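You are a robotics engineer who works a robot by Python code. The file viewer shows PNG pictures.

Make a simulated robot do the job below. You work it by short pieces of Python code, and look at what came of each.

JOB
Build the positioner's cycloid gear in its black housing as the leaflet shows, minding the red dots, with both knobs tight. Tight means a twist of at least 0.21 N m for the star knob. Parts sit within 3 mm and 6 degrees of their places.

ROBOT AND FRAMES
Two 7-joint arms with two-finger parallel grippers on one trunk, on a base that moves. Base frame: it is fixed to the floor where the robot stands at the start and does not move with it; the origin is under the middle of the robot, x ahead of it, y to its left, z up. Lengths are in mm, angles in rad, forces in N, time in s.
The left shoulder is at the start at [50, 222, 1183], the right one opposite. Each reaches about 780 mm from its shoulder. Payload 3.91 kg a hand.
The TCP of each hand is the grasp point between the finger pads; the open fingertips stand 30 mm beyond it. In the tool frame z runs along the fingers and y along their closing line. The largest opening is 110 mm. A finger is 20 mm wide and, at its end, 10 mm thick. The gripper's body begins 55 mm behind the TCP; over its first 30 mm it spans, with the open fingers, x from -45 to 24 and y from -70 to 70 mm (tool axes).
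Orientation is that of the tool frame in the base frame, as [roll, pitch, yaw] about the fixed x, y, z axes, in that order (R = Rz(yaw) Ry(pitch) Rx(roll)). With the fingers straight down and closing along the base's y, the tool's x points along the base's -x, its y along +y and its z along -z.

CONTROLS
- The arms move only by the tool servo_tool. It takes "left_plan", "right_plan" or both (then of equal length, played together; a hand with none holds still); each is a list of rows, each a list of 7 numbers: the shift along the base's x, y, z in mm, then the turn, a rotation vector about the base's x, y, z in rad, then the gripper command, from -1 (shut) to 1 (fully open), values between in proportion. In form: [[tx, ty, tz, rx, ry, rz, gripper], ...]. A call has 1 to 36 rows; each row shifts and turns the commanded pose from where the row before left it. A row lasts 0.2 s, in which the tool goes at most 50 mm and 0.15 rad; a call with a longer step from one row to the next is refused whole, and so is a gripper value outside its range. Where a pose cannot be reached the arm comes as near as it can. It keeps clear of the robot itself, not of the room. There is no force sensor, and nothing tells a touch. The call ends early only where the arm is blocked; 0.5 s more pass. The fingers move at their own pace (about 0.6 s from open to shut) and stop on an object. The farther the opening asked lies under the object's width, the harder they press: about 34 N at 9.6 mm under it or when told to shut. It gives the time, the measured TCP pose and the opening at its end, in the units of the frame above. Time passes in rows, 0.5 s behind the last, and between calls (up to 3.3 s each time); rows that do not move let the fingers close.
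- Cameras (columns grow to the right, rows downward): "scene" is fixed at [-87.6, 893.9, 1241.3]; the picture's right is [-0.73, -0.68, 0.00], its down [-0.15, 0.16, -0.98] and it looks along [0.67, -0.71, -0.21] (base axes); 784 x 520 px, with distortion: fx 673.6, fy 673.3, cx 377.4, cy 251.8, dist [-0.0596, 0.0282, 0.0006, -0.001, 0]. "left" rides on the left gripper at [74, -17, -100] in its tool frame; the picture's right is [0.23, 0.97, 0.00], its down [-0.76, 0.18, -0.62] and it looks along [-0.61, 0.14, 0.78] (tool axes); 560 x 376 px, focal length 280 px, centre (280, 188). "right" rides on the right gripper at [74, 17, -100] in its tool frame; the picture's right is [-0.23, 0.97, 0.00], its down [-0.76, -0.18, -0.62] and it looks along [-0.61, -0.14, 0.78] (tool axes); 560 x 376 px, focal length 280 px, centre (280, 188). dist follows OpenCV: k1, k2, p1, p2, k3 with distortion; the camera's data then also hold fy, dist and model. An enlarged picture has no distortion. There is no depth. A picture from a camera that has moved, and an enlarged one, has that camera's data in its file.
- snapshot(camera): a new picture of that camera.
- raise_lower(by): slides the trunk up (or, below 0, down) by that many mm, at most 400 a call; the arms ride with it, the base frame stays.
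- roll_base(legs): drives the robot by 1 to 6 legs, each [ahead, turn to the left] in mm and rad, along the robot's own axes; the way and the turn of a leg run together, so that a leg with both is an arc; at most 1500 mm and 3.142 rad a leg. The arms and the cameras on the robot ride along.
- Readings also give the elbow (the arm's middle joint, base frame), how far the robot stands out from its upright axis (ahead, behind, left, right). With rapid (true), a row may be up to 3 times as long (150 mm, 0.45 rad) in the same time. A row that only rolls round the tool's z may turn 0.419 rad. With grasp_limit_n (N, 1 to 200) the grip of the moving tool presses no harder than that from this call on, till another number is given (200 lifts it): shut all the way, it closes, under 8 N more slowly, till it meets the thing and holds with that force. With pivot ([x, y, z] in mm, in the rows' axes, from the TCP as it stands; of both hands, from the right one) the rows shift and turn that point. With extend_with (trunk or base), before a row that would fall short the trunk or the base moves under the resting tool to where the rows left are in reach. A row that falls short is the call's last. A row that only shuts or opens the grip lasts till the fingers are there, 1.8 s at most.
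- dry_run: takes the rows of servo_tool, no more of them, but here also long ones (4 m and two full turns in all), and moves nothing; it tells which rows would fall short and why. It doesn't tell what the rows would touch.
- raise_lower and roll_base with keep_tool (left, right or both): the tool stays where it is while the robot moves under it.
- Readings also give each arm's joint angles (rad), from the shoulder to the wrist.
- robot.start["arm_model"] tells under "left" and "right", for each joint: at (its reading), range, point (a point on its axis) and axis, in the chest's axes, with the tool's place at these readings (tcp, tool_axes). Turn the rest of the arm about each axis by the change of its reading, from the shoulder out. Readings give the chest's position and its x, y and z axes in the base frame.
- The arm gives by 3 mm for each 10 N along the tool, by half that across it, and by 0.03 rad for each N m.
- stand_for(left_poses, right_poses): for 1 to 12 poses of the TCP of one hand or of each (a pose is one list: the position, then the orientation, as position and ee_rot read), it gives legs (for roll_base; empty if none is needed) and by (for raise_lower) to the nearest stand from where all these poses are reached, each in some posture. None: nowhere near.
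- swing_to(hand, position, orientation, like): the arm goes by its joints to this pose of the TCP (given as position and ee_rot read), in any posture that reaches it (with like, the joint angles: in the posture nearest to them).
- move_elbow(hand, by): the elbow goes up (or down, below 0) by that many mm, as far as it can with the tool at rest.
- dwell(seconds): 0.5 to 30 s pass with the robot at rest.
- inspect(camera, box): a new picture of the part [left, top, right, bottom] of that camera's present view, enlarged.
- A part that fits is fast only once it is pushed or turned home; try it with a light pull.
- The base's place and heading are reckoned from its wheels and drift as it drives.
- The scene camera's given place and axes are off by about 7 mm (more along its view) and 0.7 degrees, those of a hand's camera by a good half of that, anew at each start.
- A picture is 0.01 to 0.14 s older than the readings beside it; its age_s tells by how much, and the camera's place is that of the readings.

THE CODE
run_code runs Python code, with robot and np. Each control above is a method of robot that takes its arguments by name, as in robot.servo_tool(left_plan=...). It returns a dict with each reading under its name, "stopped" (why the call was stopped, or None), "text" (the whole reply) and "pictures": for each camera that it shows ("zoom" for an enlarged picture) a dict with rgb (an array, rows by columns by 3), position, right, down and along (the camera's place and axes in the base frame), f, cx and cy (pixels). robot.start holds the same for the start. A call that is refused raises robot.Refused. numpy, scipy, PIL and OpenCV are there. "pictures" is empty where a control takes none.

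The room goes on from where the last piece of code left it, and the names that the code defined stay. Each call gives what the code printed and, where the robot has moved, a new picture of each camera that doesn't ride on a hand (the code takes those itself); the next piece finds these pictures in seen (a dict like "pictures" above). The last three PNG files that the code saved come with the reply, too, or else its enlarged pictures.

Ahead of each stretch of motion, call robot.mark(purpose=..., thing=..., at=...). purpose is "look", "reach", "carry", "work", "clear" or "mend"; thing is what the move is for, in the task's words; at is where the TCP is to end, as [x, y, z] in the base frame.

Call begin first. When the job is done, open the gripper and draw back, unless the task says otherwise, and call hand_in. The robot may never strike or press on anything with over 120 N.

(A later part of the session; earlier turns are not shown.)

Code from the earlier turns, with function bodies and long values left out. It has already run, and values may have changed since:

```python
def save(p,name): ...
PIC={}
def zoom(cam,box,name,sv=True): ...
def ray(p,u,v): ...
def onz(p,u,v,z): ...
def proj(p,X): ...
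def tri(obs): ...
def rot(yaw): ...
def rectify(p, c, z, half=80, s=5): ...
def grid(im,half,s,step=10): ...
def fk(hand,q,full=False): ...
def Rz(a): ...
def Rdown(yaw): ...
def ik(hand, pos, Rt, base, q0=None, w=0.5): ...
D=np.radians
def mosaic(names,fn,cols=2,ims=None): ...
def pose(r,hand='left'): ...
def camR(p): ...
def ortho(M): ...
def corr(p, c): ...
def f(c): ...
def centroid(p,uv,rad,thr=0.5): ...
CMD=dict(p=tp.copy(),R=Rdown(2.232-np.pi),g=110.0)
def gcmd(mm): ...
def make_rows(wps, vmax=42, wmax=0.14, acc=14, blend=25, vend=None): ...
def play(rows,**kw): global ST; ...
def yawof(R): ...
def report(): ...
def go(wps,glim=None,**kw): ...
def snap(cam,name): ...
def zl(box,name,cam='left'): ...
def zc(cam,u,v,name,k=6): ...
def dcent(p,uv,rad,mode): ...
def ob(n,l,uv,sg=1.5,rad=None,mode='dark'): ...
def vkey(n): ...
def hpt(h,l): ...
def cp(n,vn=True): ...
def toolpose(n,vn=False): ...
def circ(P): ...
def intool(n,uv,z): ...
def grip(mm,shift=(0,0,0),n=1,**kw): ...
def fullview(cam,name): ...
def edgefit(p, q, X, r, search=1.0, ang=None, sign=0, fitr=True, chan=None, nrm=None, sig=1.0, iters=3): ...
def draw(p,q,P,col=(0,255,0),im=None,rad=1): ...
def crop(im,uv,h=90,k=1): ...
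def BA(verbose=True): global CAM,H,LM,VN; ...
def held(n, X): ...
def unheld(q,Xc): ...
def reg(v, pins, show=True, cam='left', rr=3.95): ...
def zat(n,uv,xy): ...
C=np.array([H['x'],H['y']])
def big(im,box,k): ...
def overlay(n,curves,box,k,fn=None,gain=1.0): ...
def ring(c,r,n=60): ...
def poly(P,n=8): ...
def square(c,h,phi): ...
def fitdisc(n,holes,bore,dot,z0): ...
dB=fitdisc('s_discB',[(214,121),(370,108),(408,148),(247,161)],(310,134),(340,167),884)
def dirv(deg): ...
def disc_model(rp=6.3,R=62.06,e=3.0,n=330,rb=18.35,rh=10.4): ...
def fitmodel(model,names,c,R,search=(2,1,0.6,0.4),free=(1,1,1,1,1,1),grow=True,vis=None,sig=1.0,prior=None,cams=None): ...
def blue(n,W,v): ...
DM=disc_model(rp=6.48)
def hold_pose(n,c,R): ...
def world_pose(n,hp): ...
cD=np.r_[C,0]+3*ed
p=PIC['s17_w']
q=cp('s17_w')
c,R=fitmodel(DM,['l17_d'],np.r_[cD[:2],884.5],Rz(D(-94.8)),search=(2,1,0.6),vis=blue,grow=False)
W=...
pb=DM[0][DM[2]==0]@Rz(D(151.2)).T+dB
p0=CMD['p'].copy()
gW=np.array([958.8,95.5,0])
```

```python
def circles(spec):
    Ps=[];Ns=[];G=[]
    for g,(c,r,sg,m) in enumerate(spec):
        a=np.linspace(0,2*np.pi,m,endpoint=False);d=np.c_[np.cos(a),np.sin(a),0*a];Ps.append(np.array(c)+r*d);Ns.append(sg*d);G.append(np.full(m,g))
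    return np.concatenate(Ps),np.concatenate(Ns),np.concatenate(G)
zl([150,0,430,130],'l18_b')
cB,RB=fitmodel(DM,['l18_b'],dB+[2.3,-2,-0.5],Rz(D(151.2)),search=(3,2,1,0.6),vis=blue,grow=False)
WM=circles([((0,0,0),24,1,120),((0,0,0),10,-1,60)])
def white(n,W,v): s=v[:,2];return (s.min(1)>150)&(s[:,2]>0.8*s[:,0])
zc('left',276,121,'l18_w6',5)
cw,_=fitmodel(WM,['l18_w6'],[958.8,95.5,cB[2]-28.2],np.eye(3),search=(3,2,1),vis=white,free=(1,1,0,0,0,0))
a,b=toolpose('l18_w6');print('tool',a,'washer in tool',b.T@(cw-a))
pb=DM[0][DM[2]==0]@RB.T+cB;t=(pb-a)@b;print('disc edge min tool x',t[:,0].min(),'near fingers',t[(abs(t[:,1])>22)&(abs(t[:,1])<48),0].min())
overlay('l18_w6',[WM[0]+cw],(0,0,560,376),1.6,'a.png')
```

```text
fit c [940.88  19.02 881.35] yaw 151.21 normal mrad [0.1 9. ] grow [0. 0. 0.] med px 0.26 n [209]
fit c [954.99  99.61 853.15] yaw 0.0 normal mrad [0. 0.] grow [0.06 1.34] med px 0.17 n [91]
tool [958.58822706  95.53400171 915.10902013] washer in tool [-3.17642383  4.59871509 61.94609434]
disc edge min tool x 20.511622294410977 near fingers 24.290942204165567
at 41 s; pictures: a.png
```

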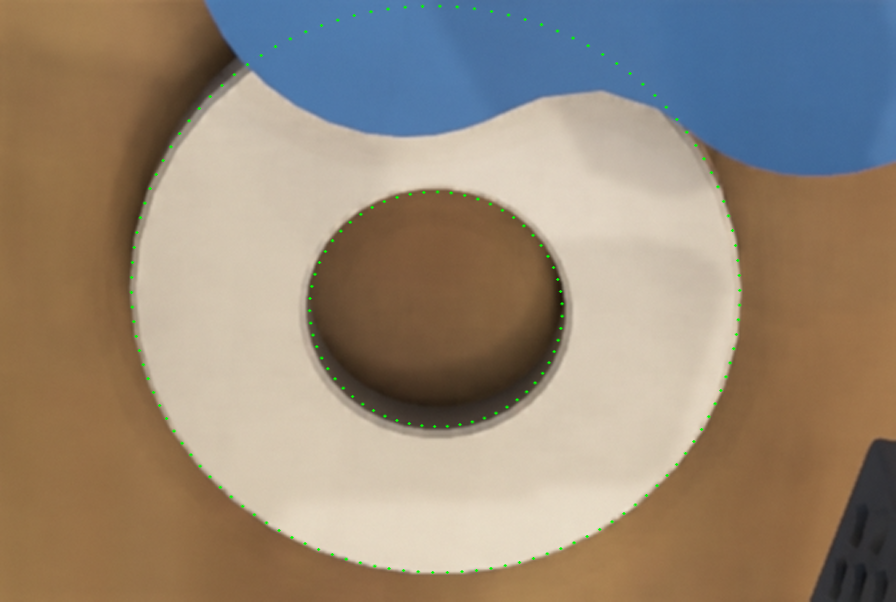

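```python
tgt=CMD['p']+[-3.4,3.9,880.1-a[2]]
robot.mark(purpose='reach',thing='washer',at=list(tgt))
go([(tgt+[0,0,20],78,60),(tgt,78,58)],vmax=14,acc=8,vend=4,blend=10)
fullview('left','l19');VN['l19']=np.zeros(6);zl([150,0,430,130],'l19_b');zl([190,70,370,230],'l19_w');zc('scene',268,290,'s19');mosaic(['l19_w','s19'],'quad.png')
cB2,RB2=fitmodel(DM,['l19_b'],cB,RB,search=(3,2,1,0.6),vis=blue,grow=False)
WM=circles([((0,0,0),24,1,120),((0,0,0),10.3,-1,60)])
cw,_=fitmodel(WM,['l19_w'],[955,99.6,cB2[2]-28.2],np.eye(3),search=(3,2,1),vis=white,free=(1,1,0,0,0,0),grow=False)
a,b=toolpose('l19_w');print('tool',a,'washer in tool',b.T@(cw-a))
```

```text
t 42.4 cmd [955.4   99.4  879.99] yaw 78.0 meas-cmd [-0.5  -1.3  -0.39] rot mrad [ 1.  -4.9  1.2] grip 58.6 q [1.234, 1.405, -1.618, 0.951, -1.391, 1.229, -1.351] chest [223.2, -31.0, 1187.1]
fit c [941.58  20.09 881.5 ] yaw 151.26 normal mrad [5.9 8. ] grow [0. 0. 0.] med px 0.28 n [190]
fit c [955.62 100.87 853.3 ] yaw 0.0 normal mrad [0. 0.] grow [0. 0.] med px 0.3 n [118]
tool [956.41409918  99.37099669 879.89014446] washer in tool [-1.21302679  1.16598541 26.58715111]
at 42 s; pictures: scene, quad.png
```

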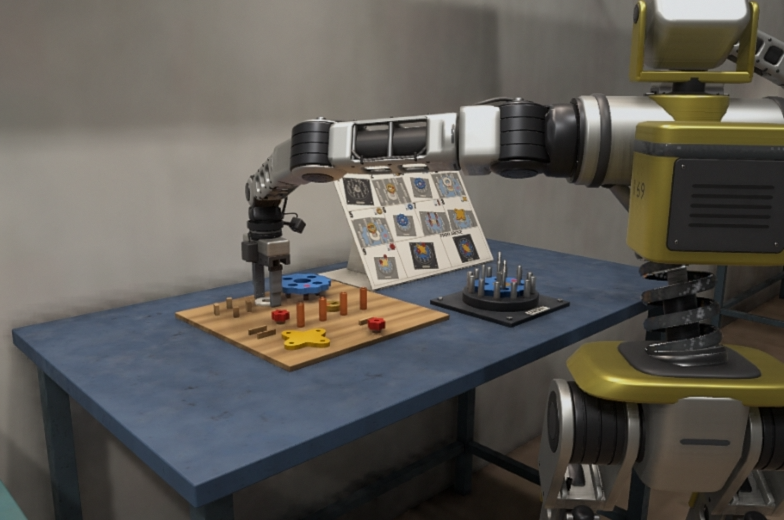

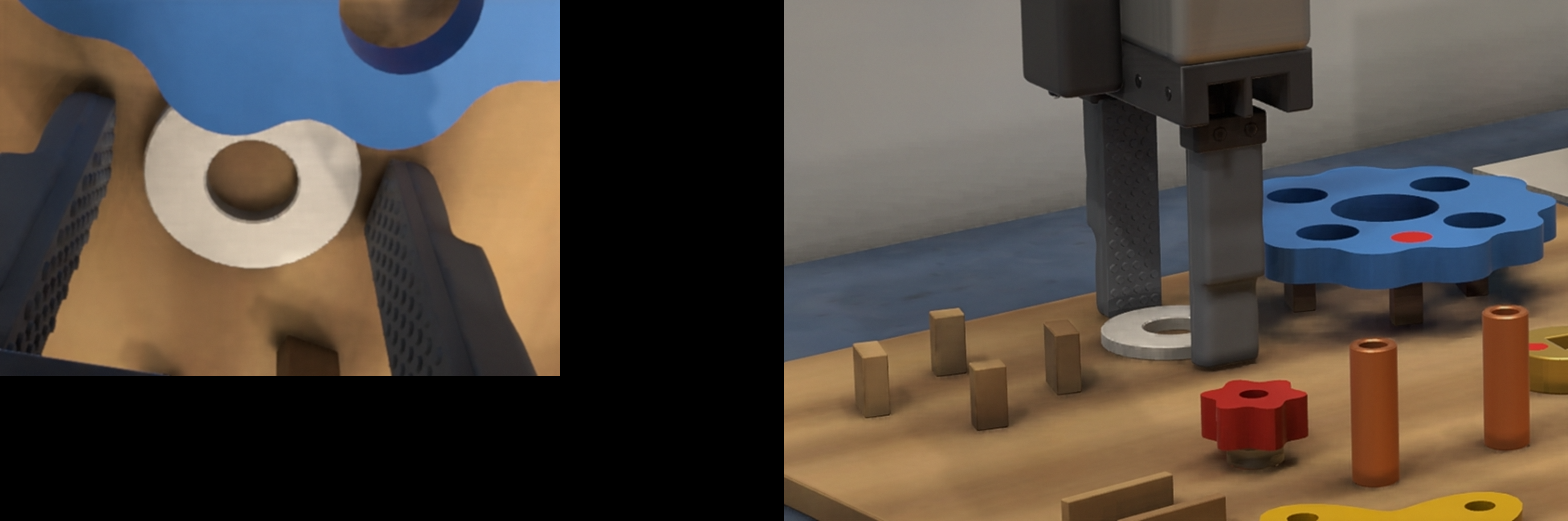

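```python
grip(0,grasp_limit_n=22)
tW=np.r_[C,0]+[0,0,985]
robot.mark(purpose='carry',thing='washer',at=list(tW))
p0=CMD['p'].copy()
go([(p0+[1.5,8,9],78),(p0+[2,12,48],78)],vmax=16,acc=6,vend=10,blend=6)
fullview('left','l20');VN['l20']=np.zeros(6);zl([190,70,370,230],'l20_w');zc('scene',268,285,'s20');mosaic(['l20_w','s20'],'quad.png')
```

```text
t 43.3 cmd [955.4   99.4  879.99] yaw 78.0 meas-cmd [-0.6  -1.3  -0.49] rot mrad [ 1.  -4.9  1.2] grip 46.4 q [1.232, 1.407, -1.618, 0.951, -1.391, 1.229, -1.351] chest [223.2, -30.9, 1187.1]
t 45.1 cmd [957.4  111.4  927.99] yaw 78.0 meas-cmd [ 0.3  -0.4   1.41] rot mrad [ 1.  -4.9  1.2] grip 46.4 q [1.323, 1.475, -1.55, 0.997, -1.47, 1.365, -1.356] chest [223.2, -30.9, 1187.1]
at 45 s; pictures: scene, quad.png
```

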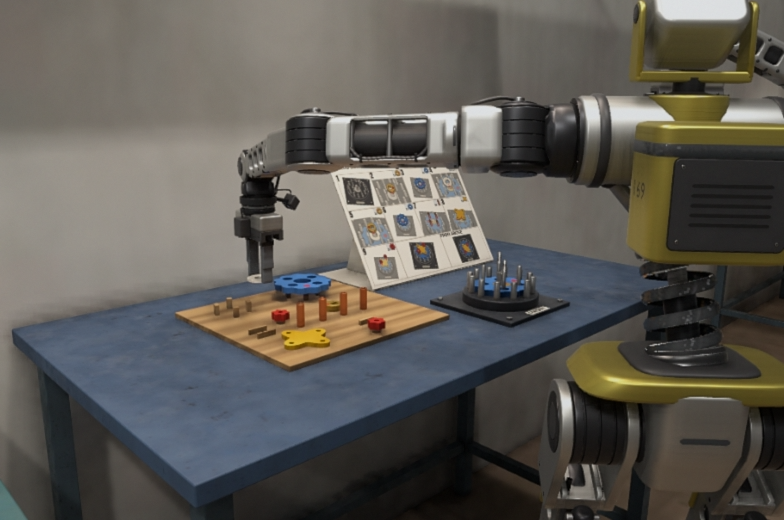

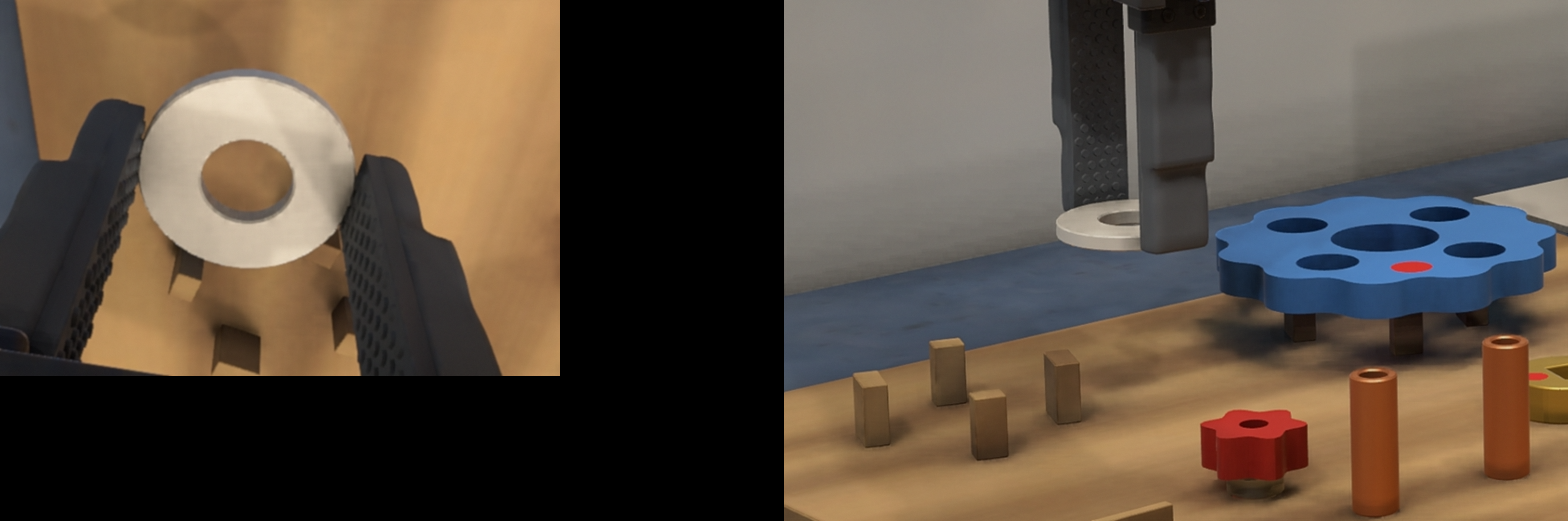

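```python
tgt=np.r_[C,0]+[-1.2,0.1,946]
go([(CMD['p']+[-35,-25,62],70),(tgt+[12,12,62],-1),(tgt+[0,0,40],-4.8),(tgt,-4.8)],blend=30,vend=7)
o21=reg('l21',[('ring',k) for k in (4,5,6,7,8)])
zc('left',272,145,'l21_w',3.6);zc('scene',500,275,'s21');mosaic(['l21_w','s21'],'quad.png')
a,b=toolpose('l21_w')
WM=circles([((0,0,0),23.8,1,120),((0,0,0),10.4,-1,60)])
def white(n,W,v): s=np.maximum(v[:,2],v[:,-3]);return (s.min(1)>110)&(s[:,2]>0.75*s[:,0])
cw,Rw=fitmodel(WM,['l21_w'],a+b@[-1.2,0,26.6],np.eye(3),search=(2,1,0.6),vis=white,free=(1,1,0,0,0,0))
```

```text
t 48.9 cmd [ 625.76 -228.64  946.  ] yaw -4.8 meas-cmd [ 2.54 -1.06  1.5 ] rot mrad [0.8 1.9 2.2] grip 46.4 q [1.396, 0.888, -1.525, 1.962, -1.707, 1.532, -1.239] chest [223.4, -30.4, 1185.5]
reg l21 [ 0.94  0.81 -1.14] [-0.   0.1 -0.1] res px {'r4': [0.2, -0.0], 'r5': [-0.2, -0.2], 'r7': [0.4, -0.1], 'r8': [-0.4, 0.3]}
fit c [ 629.58 -229.7   918.96] yaw 0.0 normal mrad [0. 0.] grow [ 0.59 -0.11] med px 0.31 n [63]
at 49 s; pictures: scene, pins.png, quad.png
```

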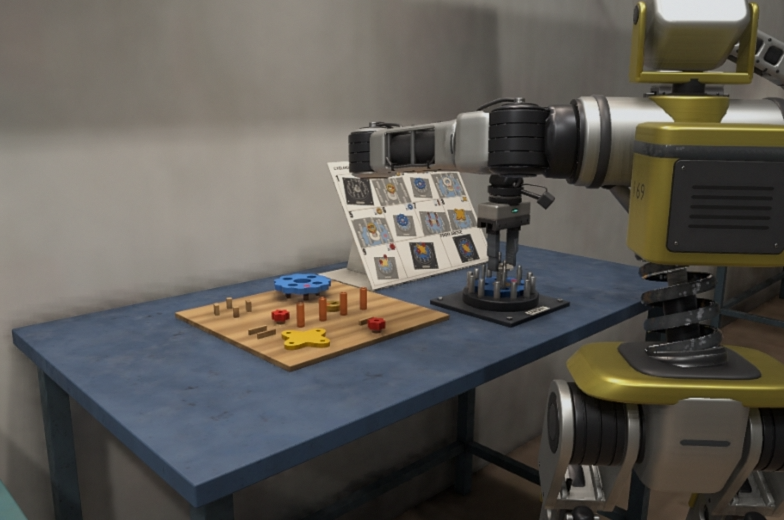

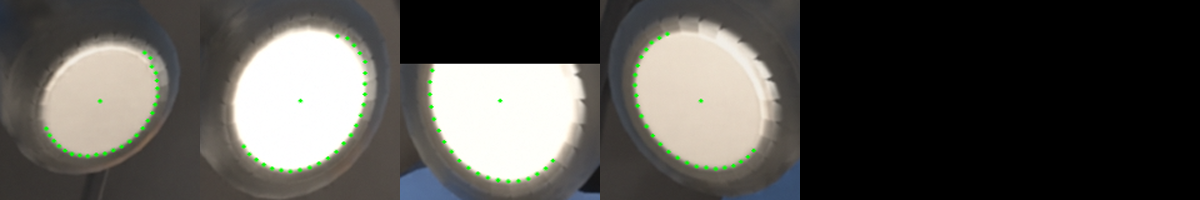

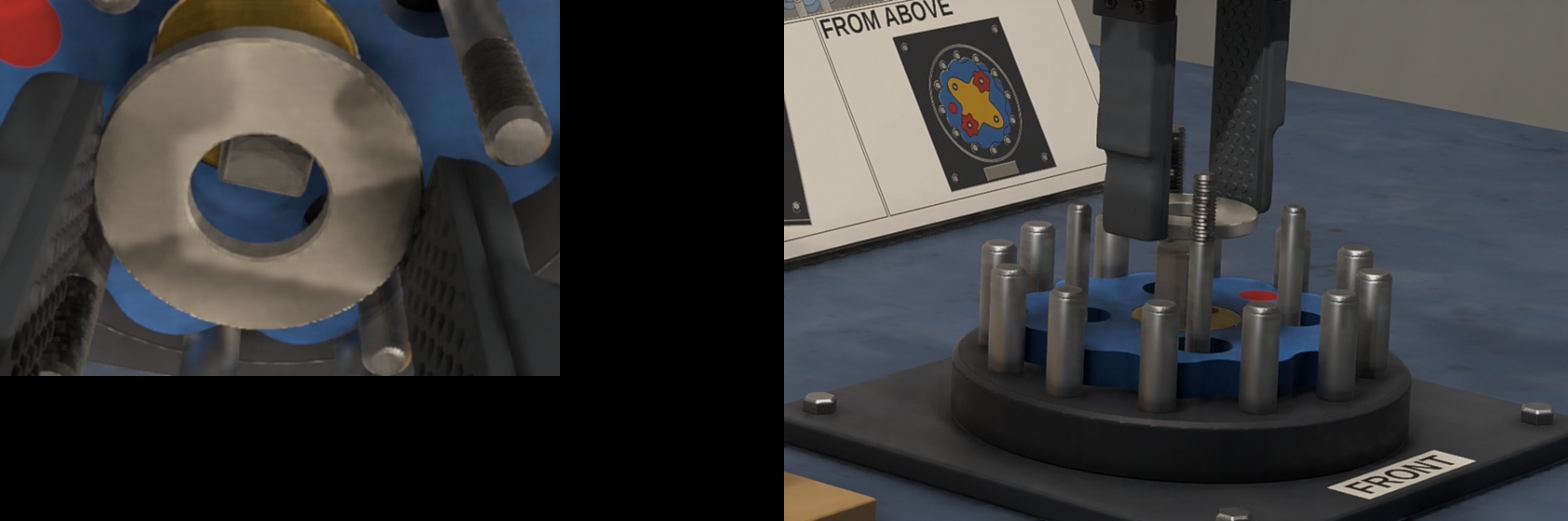

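```python
def treg(n):
    # tool pose that goes with the registered camera pose
    a,b=toolpose(n);q0=cp(n,False);q1=cp(n);M=camR(q1)@camR(q0).T
    return q1['position']+M@(a-q0['position']),M@b
a,b=treg('l21_w')
cw,Rw=fitmodel(WM,['l21_w'],a+b@[-1.2,0,26.6],np.eye(3),search=(1.5,1,0.6),free=(1,1,0,0,0,0))
print('in tool',b.T@(cw-a))
i1=overlay('l21_w',[ring(cw,24),ring(cw,10.2),square([*C,H['zh']],6.6,H['phi'])],(0,0,560,376),1.5,gain=1.3)
i2=overlay('s21',[ring(cw,24),ring(cw-[0,0,4],24),square([*C,H['zh']],6.6,H['phi'])],(330,170,500,283),5,gain=1.3)
mosaic(None,'a.png',2,[i1,i2]);HPW=hold_pose('l21_w',cw,Rw)
```

```text
fit c [ 628.74 -229.82  920.37] yaw 0.0 normal mrad [0. 0.] grow [0.3  0.08] med px 0.44 n [165]
in tool [-1.37738495  0.08507497 26.60033074]
at 49 s; pictures: a.png
```

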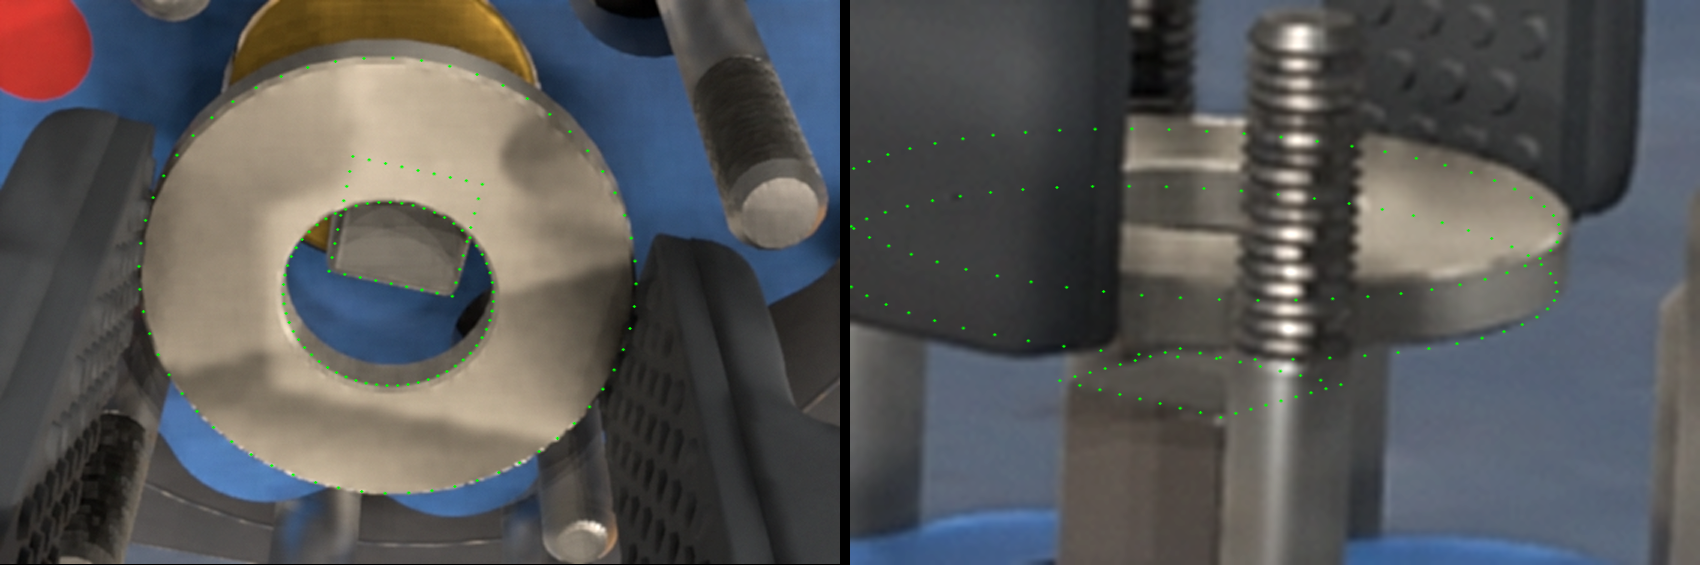

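```python
cw,Rw=fitmodel(WM,['l21_w'],a+b@[-0.9,0,25.8],np.eye(3),search=(1,0.6),free=(1,1,0,0,0,0));HPW=hold_pose('l21_w',cw,Rw)
go([(CMD['p']+np.r_[C-cw[:2],-6.3],-4.8)],vmax=5,acc=4,vend=3)
o22=reg('l22',[('ring',k) for k in (4,5,7,8)],show=False)
cw,_=world_pose('l22',HPW);print(cw,C)
```

```text
fit c [ 628.27 -229.85  921.17] yaw 0.0 normal mrad [0. 0.] grow [0.14 0.15] med px 0.44 n [164]
t 49.6 cmd [ 624.45 -227.54  939.7 ] yaw -4.8 meas-cmd [0.95 0.44 1.1 ] rot mrad [0.8 1.9 2.2] grip 46.4 q [1.382, 0.89, -1.532, 1.967, -1.723, 1.52, -1.234] chest [223.3, -30.4, 1185.5]
reg l22 [ 0.34  0.09 -1.  ] [ 0.   0.2 -0.4] res px {'r4': [0.4, -0.2], 'r5': [-0.2, -0.2], 'r7': [0.0, 0.2], 'r8': [-0.2, 0.2]}
[ 626.51857523 -228.31027131  914.56500194] [ 626.96167926 -228.744111  ]
at 50 s; pictures: scene, 218_zoom.png, 219_zoom.png, 220_zoom.png
```

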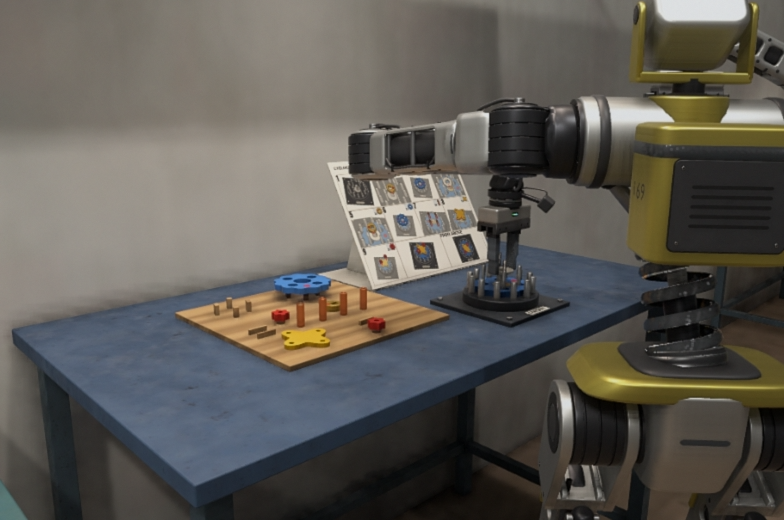

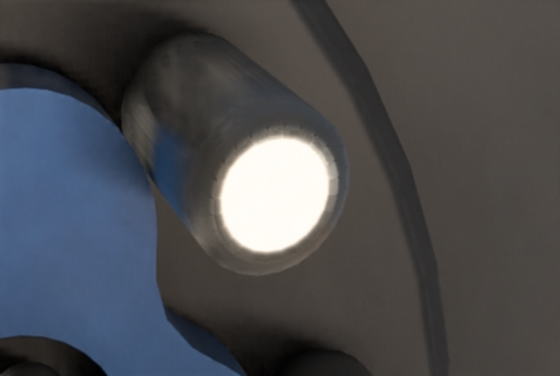

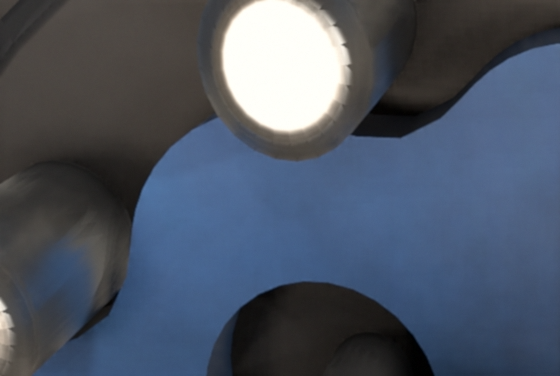

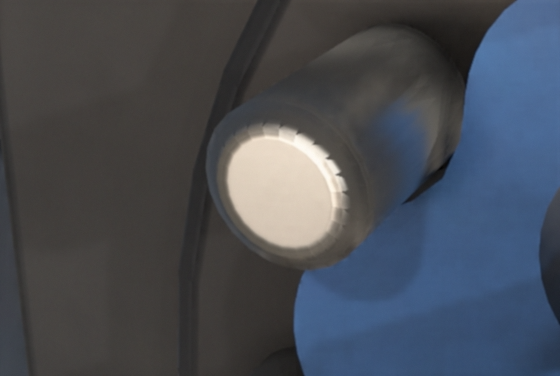

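```python
p0=CMD['p'].copy()
robot.mark(purpose='carry',thing='washer',at=list(p0+[0.4,-0.4,-25.4]))
rows=[[0.4,-0.4,-1,0,0,0,-1],[0,0,-2.5,0,0,0,-1],[0,0,-3,0,0,0,-1],[0,0,-6,0,0,0,-1],[0,0,-7,0,0,0,-1],[0,0,-4,0,0,0,-1],[0,0,-1.9,0,0,0,-1]]
play(rows)
fullview('left','l23');zc('left',272,145,'l23_w',3.6);zc('scene',500,280,'s23');mosaic(['l23_w','s23'],'quad.png')
```

```text
t 51.3 cmd [ 624.85 -227.94  914.3 ] yaw -4.8 meas-cmd [ 0.55 -0.76  1.7 ] rot mrad [-0.6  0.   2.2] grip 46.4 q [1.335, 0.881, -1.557, 1.95, -1.775, 1.471, -1.234] chest [223.5, -30.6, 1185.5]
at 51 s; pictures: scene, quad.png
```

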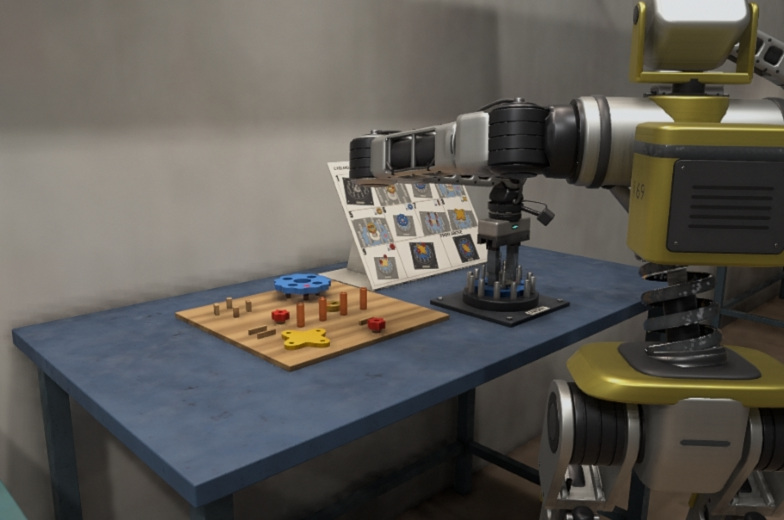

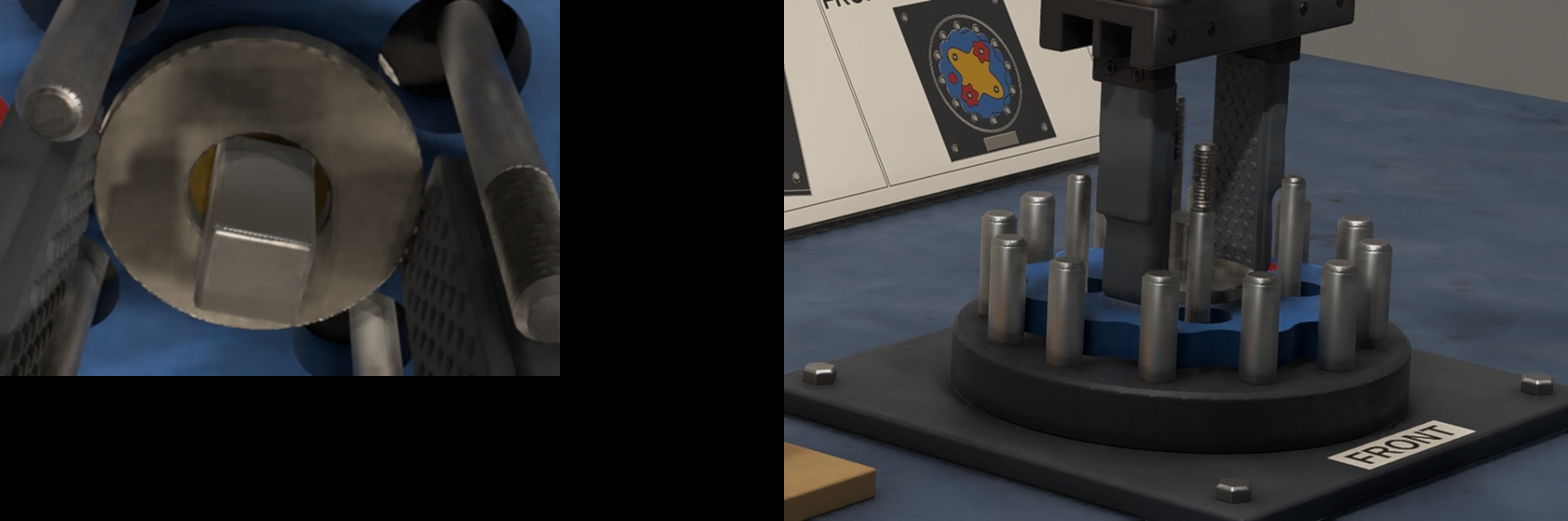

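```python
def cam_model():
    P,N,G=circles([((3,0,0),17.7,1,100),((13.9,0,0),3.95,1,40)])
    t=np.linspace(-5.8,5.8,14);Ps=[P];Ns=[N];Gs=[G]
    for k in range(4):
        Rk=Rz(k*np.pi/2);Ps.append(np.c_[7.25+0*t,t,0*t]@Rk.T);Ns.append(np.tile(-Rk[:,0],(len(t),1)));Gs.append(np.full(len(t),2))
    return np.concatenate(Ps),np.concatenate(Ns),np.concatenate(Gs)
CM=cam_model()
_=fitmodel(CM,['l7_cam'],[627.1,-228.8,926.85],Rz(D(-94.8)),search=(1,0.6),free=(1,1,0,0,0,1))
c2c,R2c=fitmodel(CM,['l3_sl'],LM['dot2']-13.9*dirv(68),Rz(D(68)),search=(2,1,0.6),free=(1,1,0,0,0,1),grow=False)
y2=np.degrees(np.arctan2(R2c[1,0],R2c[0,0]));g2=c2c+3*dirv(y2);g2[2]=0;print(g2,y2)
p0=CMD['p'].copy()
robot.mark(purpose='clear',thing='washer',at=list(p0+[0,0,90]))
grip(55)
robot.mark(purpose='reach',thing='upper cam',at=list(g2+[0,0,925]))
go([(p0+[0,0,95],-4.8,55),(g2+[-15,-20,985],y2-90,52),(g2+[0,0,950],y2-90,52),(g2+[0,0,925],y2-90,52)],blend=32,vend=8)
fullview('left','l24');VN['l24']=np.zeros(6);zc('left',268,120,'l24_c',5);zc('scene',500,280,'s24');mosaic(['l24','s24'],'quad.png')
c,R=fitmodel(CM,['l24_c'],c2c,R2c,search=(3,2,1,0.6),free=(1,1,0,0,0,1),grow=False)
overlay('l24_c',[CM[0]@R.T+c],(0,0,560,376),1.4,'a.png')
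a,b=toolpose('l24_c');print('tool',a,yawof(b),'cam centre in tool',b.T@(c+3*R[:,0]-a))
```

```text
fit c [ 627.04 -229.16  926.85] yaw -94.23 normal mrad [0. 0.] grow [-0.05  0.18  0.06] med px 0.59 n [147]
fit c [829.42  36.95 862.1 ] yaw 73.02 normal mrad [0. 0.] grow [0. 0. 0.] med px 0.73 n [171]
[830.30124396  39.82123943   0.        ] 73.01579871544202
t 51.9 cmd [ 624.85 -227.94  914.3 ] yaw -4.8 meas-cmd [0.35 0.04 0.8 ] rot mrad [ 1.3 -4.1  2.2] grip 55.5 q [1.333, 0.881, -1.557, 1.955, -1.777, 1.471, -1.23] chest [223.3, -30.4, 1185.5]
t 55.3 cmd [830.3   39.82 925.  ] yaw -16.98 meas-cmd [-0.6  -0.22 -1.2 ] rot mrad [-0.  -2.1  2.8] grip 52.5 q [1.255, 1.686, -1.531, 1.747, -1.585, 1.295, -2.461] chest [223.1, -30.5, 1187.0]
fit c [830.45  36.57 862.1 ] yaw 73.13 normal mrad [0. 0.] grow [0. 0. 0.] med px 1.43 n [186]
tool [829.95569223  39.66529112 924.79315391] -17.003495479729953 cam centre in tool [-1.29351767  0.19741782 62.69759244]
at 55 s; pictures: scene, quad.png, a.png
```

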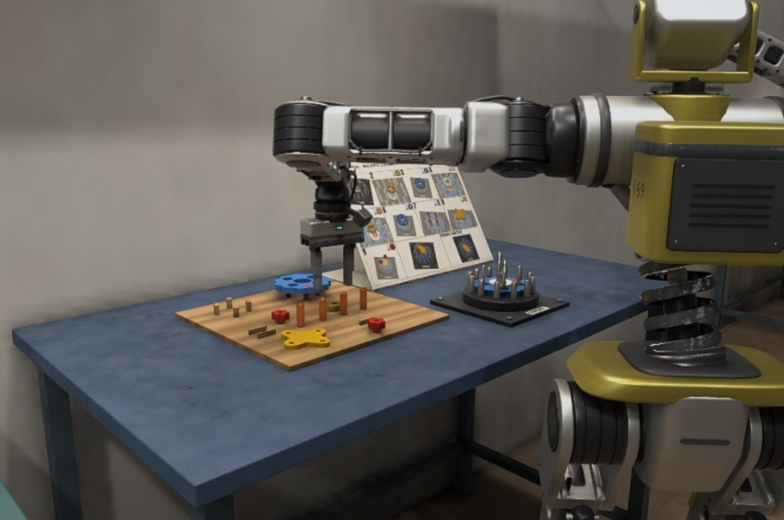

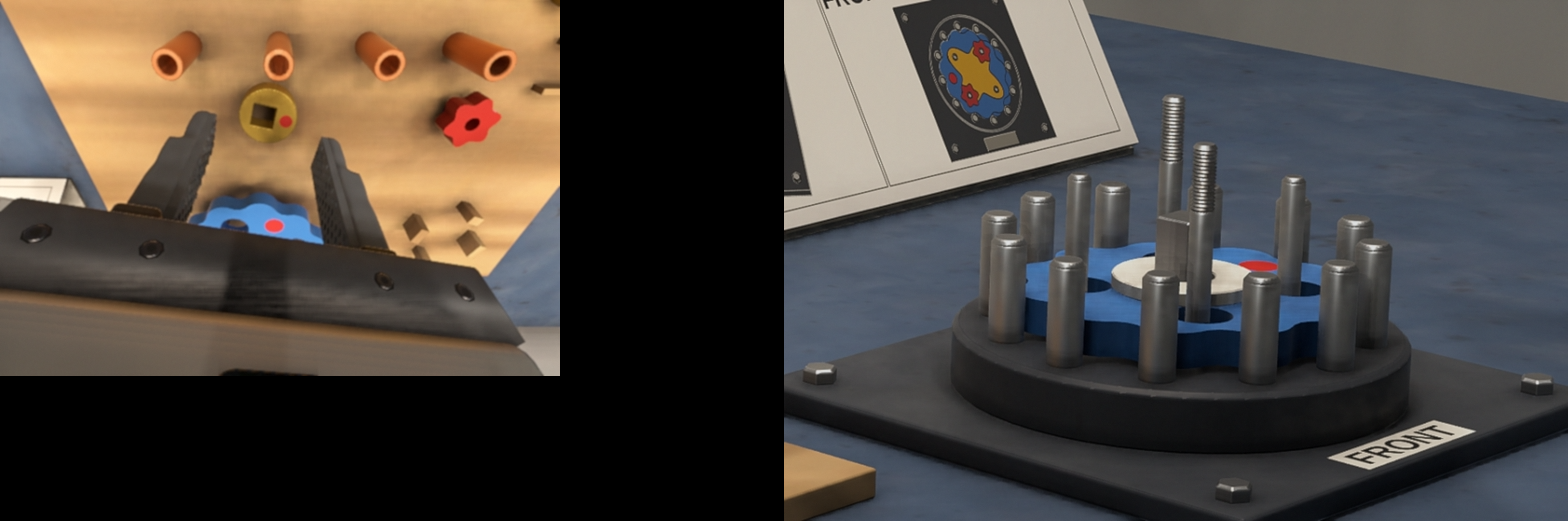

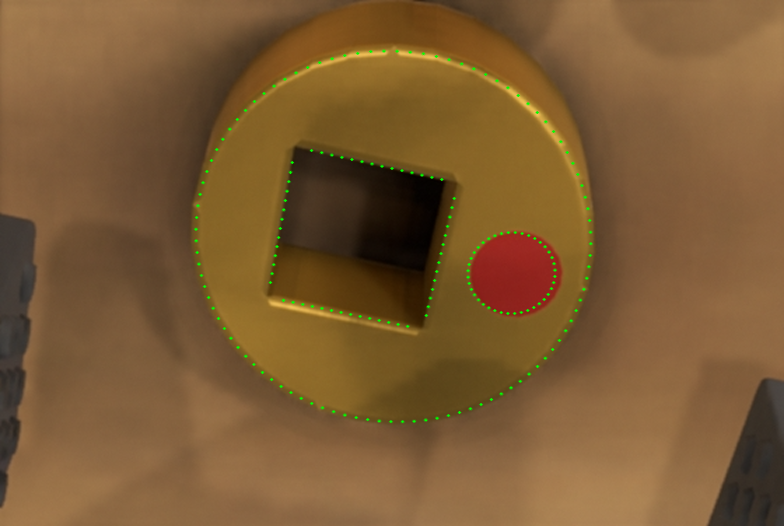

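```python
for k,uv in {4:(170,65),3:(279,64),2:(388,64),1:(499,65)}.items(): zc('left',*uv,'l24_s%d'%k)
zc('left',472,122,'l24_k')
def cam_model():
    P,N,G=circles([((3,0,0),17.75,1,100),((14.2,0,0),4.15,1,40)])
    t=np.linspace(-5.8,5.8,14);Ps=[P];Ns=[N];Gs=[G]
    for k in range(4):
        Rk=Rz(k*np.pi/2);Ps.append(np.c_[7.25+0*t,t,0*t]@Rk.T);Ns.append(np.tile(-Rk[:,0],(len(t),1)));Gs.append(np.full(len(t),2))
    return np.concatenate(Ps),np.concatenate(Ns),np.concatenate(Gs)
CM=cam_model()
c,R=fitmodel(CM,['l24_c'],c,R,search=(1,0.6),free=(1,1,0,0,0,1))
ims=[]
for k in (1,2,3,4):
    n='l24_s%d'%k;X,r,e,pts=edgefit(PIC[n],cp(n),LM['sl%d'%k],4.6,2.0,sign=1);X2,r2,e2,pts2=edgefit(PIC[n],cp(n),X,6.8,1.0,sign=0);print(k,X.round(2),round(r,2),X2.round(2),round(r2,2),LM['sl%d'%k].round(1))
    ims.append(crop(draw(PIC[n],cp(n),np.vstack([pts[::2],pts2[::2]])),proj(cp(n),X),130,1.2))
mosaic(None,'a.png',4,ims)
tgt=CMD['p']+np.r_[(c+3*R[:,0]-a)[:2],882.7-a[2]]
robot.mark(purpose='reach',thing='upper cam',at=list(tgt))
go([(tgt,-17,48)],vmax=18,acc=9,vend=5)
fullview('left','l25');VN['l25']=np.zeros(6);zc('left',268,137,'l25_c',4)
c,R=fitmodel(CM,['l25_c'],c,R,search=(3,2,1,0.6),free=(1,1,0,0,0,1),grow=False)
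a,b=toolpose('l25_c');print('tool',a,yawof(b),'cam centre in tool',b.T@(c+3*R[:,0]-a));save(PIC['l25_c'],'b.png')
```

```text
fit c [830.57  36.63 862.1 ] yaw 73.39 normal mrad [0. 0.] grow [ 0.07 -0.02 -0.14] med px 0.36 n [185]
1 [799.63 148.99 892.2 ] 4.6 [799.85 148.94 892.2 ] 6.52 [797.7 149.1 892.2]
2 [796.55  98.95 891.65] 4.81 [796.55  98.95 891.65] 6.55 [795.   98.7 891.6]
3 [792.95  48.55 892.09] 4.79 [792.94  48.55 892.09] 6.53 [791.4  48.7 892.1]
4 [789.45  -1.62 892.24] 4.79 [789.52  -1.73 892.24] 6.61 [788.1  -0.9 892.2]
t 57.0 cmd [831.77  39.66 882.91] yaw -17.0 meas-cmd [-0.67  0.74  0.69] rot mrad [ 0.3 -1.1  3.1] grip 48.7 q [1.187, 1.635, -1.588, 1.695, -1.597, 1.169, -2.461] chest [223.0, -30.5, 1187.0]
fit c [829.27  36.62 862.1 ] yaw 73.52 normal mrad [0. 0.] grow [0. 0. 0.] med px 0.56 n [185]
tool [831.51861401  39.26291394 882.64927156] -16.826553580484347 cam centre in tool [ 1.41510493 -0.18678087 20.55112064]
at 57 s; pictures: scene, a.png, b.png
```

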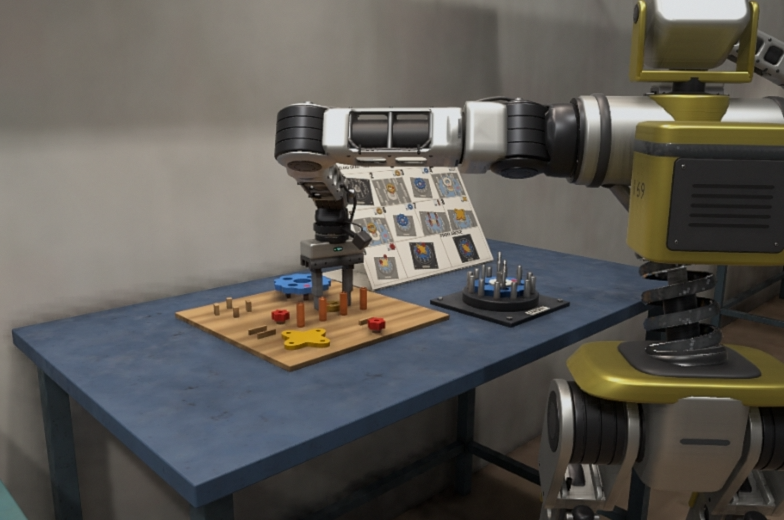

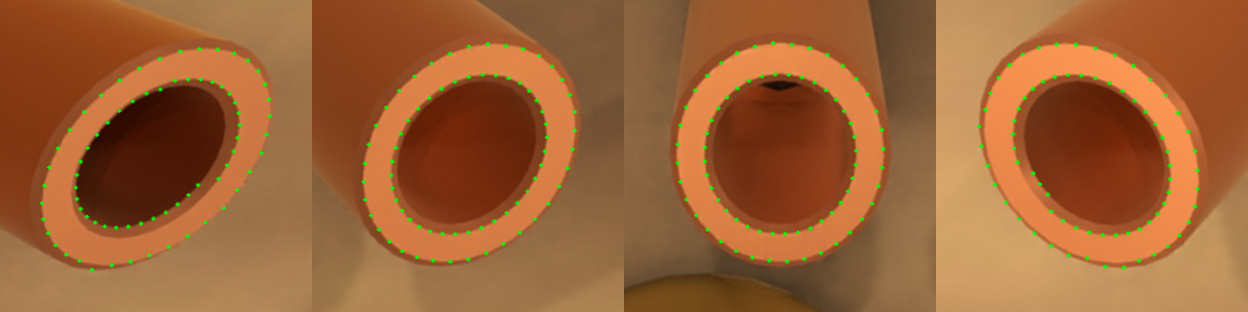

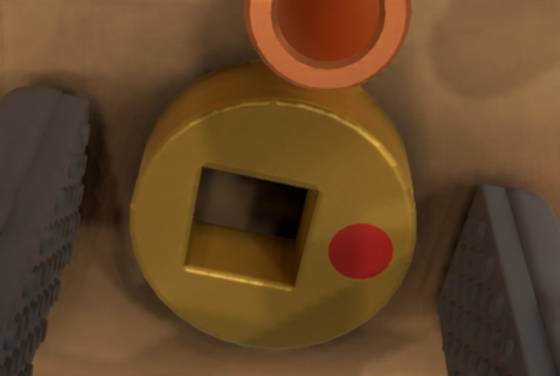

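```python
grip(0,grasp_limit_n=30)
Rt=Rdown(D(-5.1));tgt=np.r_[C,0]-Rt@[1.4,-3,0]+[0,0,948]
robot.mark(purpose='carry',thing='upper cam',at=list(tgt))
p0=CMD['p'].copy()
go([(p0+[0,0,95],-17),(tgt+[12,14,60],-5.1),(tgt+[0,0,38],-5.1),(tgt,-5.1)],blend=35,vend=7)
o26=reg('l26',[('ring',k) for k in (4,5,6,7,8)],show=False)
zc('left',268,137,'l26_c',5);zc('scene',500,275,'s26')
a,b=treg('l26_c')
c,R=fitmodel(CM,['l26_c'],a+b@[1.4,-3,20.5],Rz(D(85.2)),search=(2,1,0.6),free=(1,1,0,0,0,1))
print('in tool',b.T@(c-a),'shaft',C)
i1=overlay('l26_c',[CM[0]@R.T+c,square([*C,H['zh']],6.6,H['phi'])],(0,0,560,376),1.5,gain=1.3)
i2=overlay('s26',[ring(c+3*R[:,0],17.9),ring(c+3*R[:,0]-[0,0,12],17.9),square([*C,H['zh']],6.6,H['phi'])],(330,150,500,263),5,gain=1.3)
mosaic(None,'a.png',2,[i1,i2])
```

```text
t 58.0 cmd [831.77  39.66 882.91] yaw -17.0 meas-cmd [-0.77  0.64  0.59] rot mrad [-0.  -2.1  3.1] grip 34.6 q [1.187, 1.635, -1.588, 1.695, -1.597, 1.169, -2.461] chest [223.0, -30.5, 1187.0]
t 61.4 cmd [ 628.62 -225.88  948.  ] yaw -5.1 meas-cmd [ 0.48 -0.92  0.2 ] rot mrad [-1.2  5.1  3.4] grip 34.6 q [1.393, 0.904, -1.527, 1.97, -1.705, 1.524, -1.25] chest [222.9, -30.7, 1189.2]
reg l26 [ 0.13 -0.72 -0.76] [ 0.1 -0.2  0.5] res px {'r4': [-0.0, 0.5], 'r5': [-0.0, 0.1], 'r8': [0.1, -0.6]}
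fit c [ 626.62 -229.3   927.72] yaw 85.05 normal mrad [0. 0.] grow [-0.04 -0.06  0.06] med px 0.27 n [160]
in tool [ 1.43598116 -3.13071977 20.50008113] shaft [ 626.96167926 -228.744111  ]
at 61 s; pictures: scene, a.png
```

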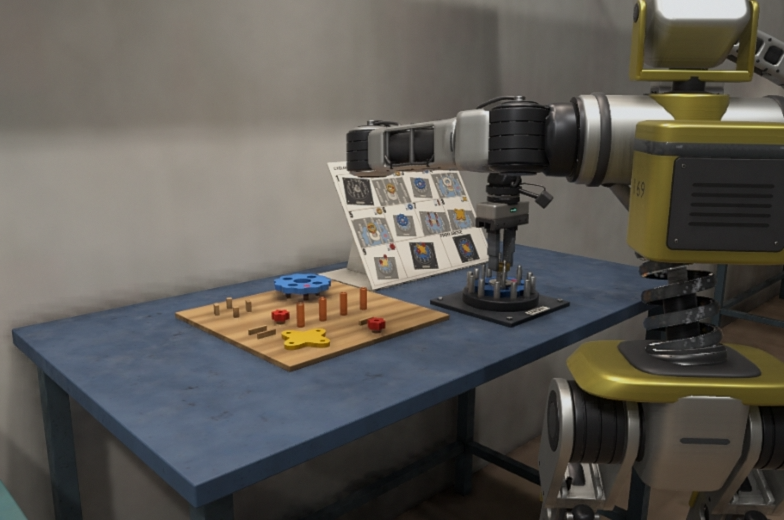

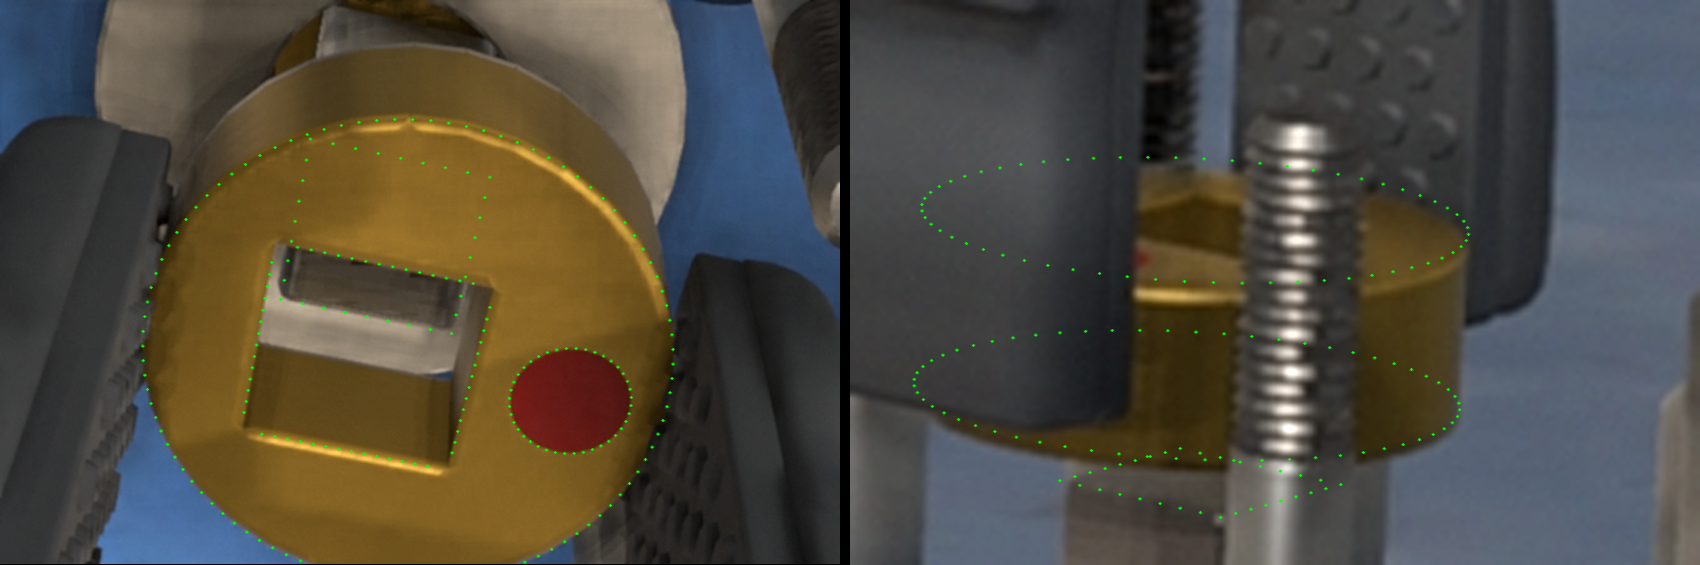

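```python
c,R=fitmodel(CM,['l26_c'],a+b@[1.0,-3,21.2],R,search=(1,0.6),free=(1,1,0,0,0,1));HPC=hold_pose('l26_c',c,R)
go([(CMD['p']+np.r_[(C-c[:2])*0.9,-4.3],-5.0)],vmax=4,acc=4,vend=3)
o27=reg('l27',[('ring',k) for k in (4,5,6,7,8)],show=False)
c,R=world_pose('l27',HPC);print(c,C,np.degrees(np.arctan2(R[1,0],R[0,0])))
zc('left',268,137,'l27_c',5);zc('scene',500,275,'s27')
i1=overlay('l27_c',[CM[0]@R.T+c,square([*C,H['zh']],6.6,H['phi'])],(0,0,560,376),1.5,gain=1.3)
i2=overlay('s27',[ring(c+3*R[:,0],17.9),ring(c+3*R[:,0]-[0,0,12],17.9),square([*C,H['zh']],6.6,H['phi'])],(330,150,500,263),5,gain=1.3)
mosaic(None,'a.png',2,[i1,i2])
```

```text
fit c [ 627.03 -229.25  927.02] yaw 85.05 normal mrad [0. 0.] grow [ 0.07 -0.04  0.02] med px 0.45 n [161]
t 62.1 cmd [ 628.56 -225.42  943.7 ] yaw -5.0 meas-cmd [ 0.14  0.32 -0.6 ] rot mrad [-1.2  5.1  1.7] grip 34.6 q [1.384, 0.902, -1.531, 1.969, -1.716, 1.515, -1.251] chest [222.9, -30.6, 1189.1]
reg l27 [ 1.54 -0.28 -0.1 ] [0.  0.1 0.2] res px {'r4': [0.1, 0.2], 'r5': [-0.1, -0.1], 'r8': [0.1, -0.1]}
[ 626.8190718  -229.38292124  922.76242481] [ 626.96167926 -228.744111  ] 85.0018835329464
at 62 s; pictures: scene, a.png
```

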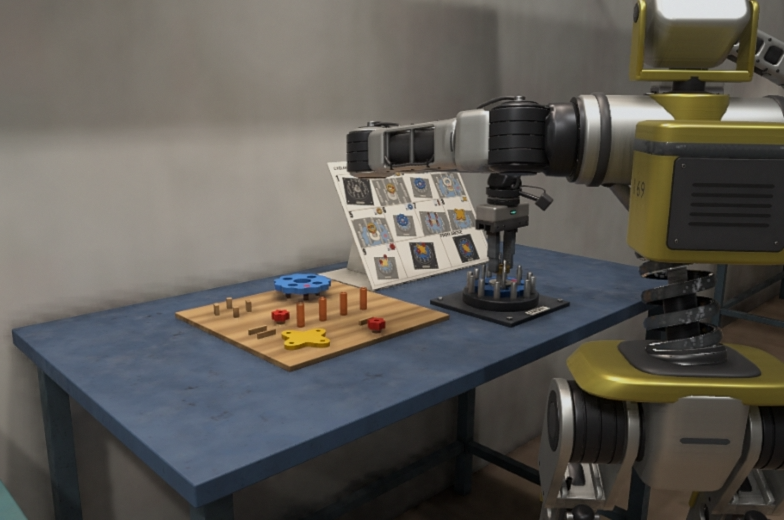

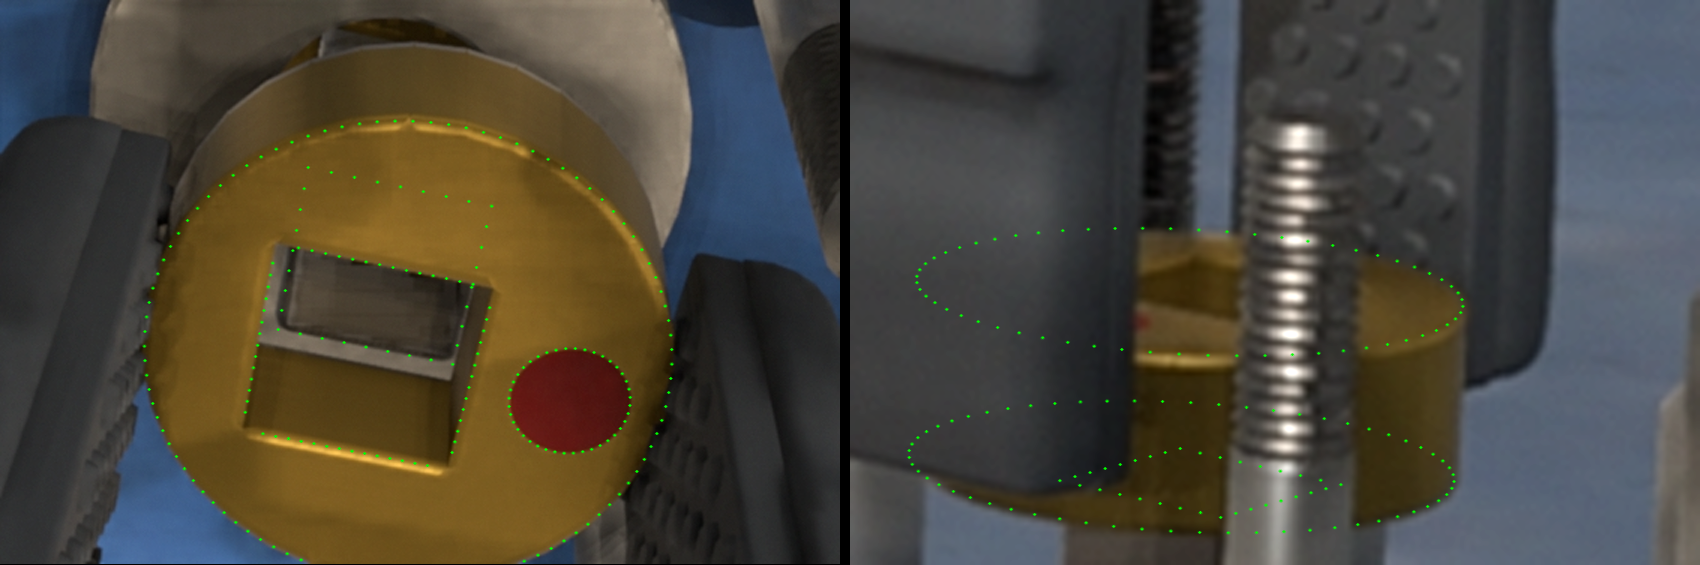

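```python
robot.mark(purpose='carry',thing='upper cam',at=list(CMD['p']+[0.2,0.6,-22.5]))
play([[0.2,0.6,-0.3,0,0,0,-1],[0,0,-1.5,0,0,0,-1],[0,0,-2,0,0,0,-1],[0,0,-2.2,0,0,0,-1]])
o28=reg('l28',[('ring',k) for k in (4,5,8)],show=False)
c,R=world_pose('l28',HPC);print(c,C)
zc('left',268,137,'l28_c',5);zc('scene',500,275,'s28');mosaic(['l28_c','s28'],'quad.png')
```

```text
t 63.3 cmd [ 628.76 -224.82  937.7 ] yaw -5.0 meas-cmd [-0.56 -1.58 -0.3 ] rot mrad [ 3.5 -1.3  0.7] grip 34.6 q [1.374, 0.899, -1.539, 1.965, -1.733, 1.508, -1.246] chest [222.8, -30.7, 1189.1]
reg l28 [0.2  0.72 0.61] [-0.1  0.   0.1] res px {'r4': [0.1, 0.2], 'r5': [-0.2, -0.0], 'r8': [0.1, -0.1]}
[ 626.80540221 -228.58395852  916.1632425 ] [ 626.96167926 -228.744111  ]
at 63 s; pictures: scene, quad.png
```

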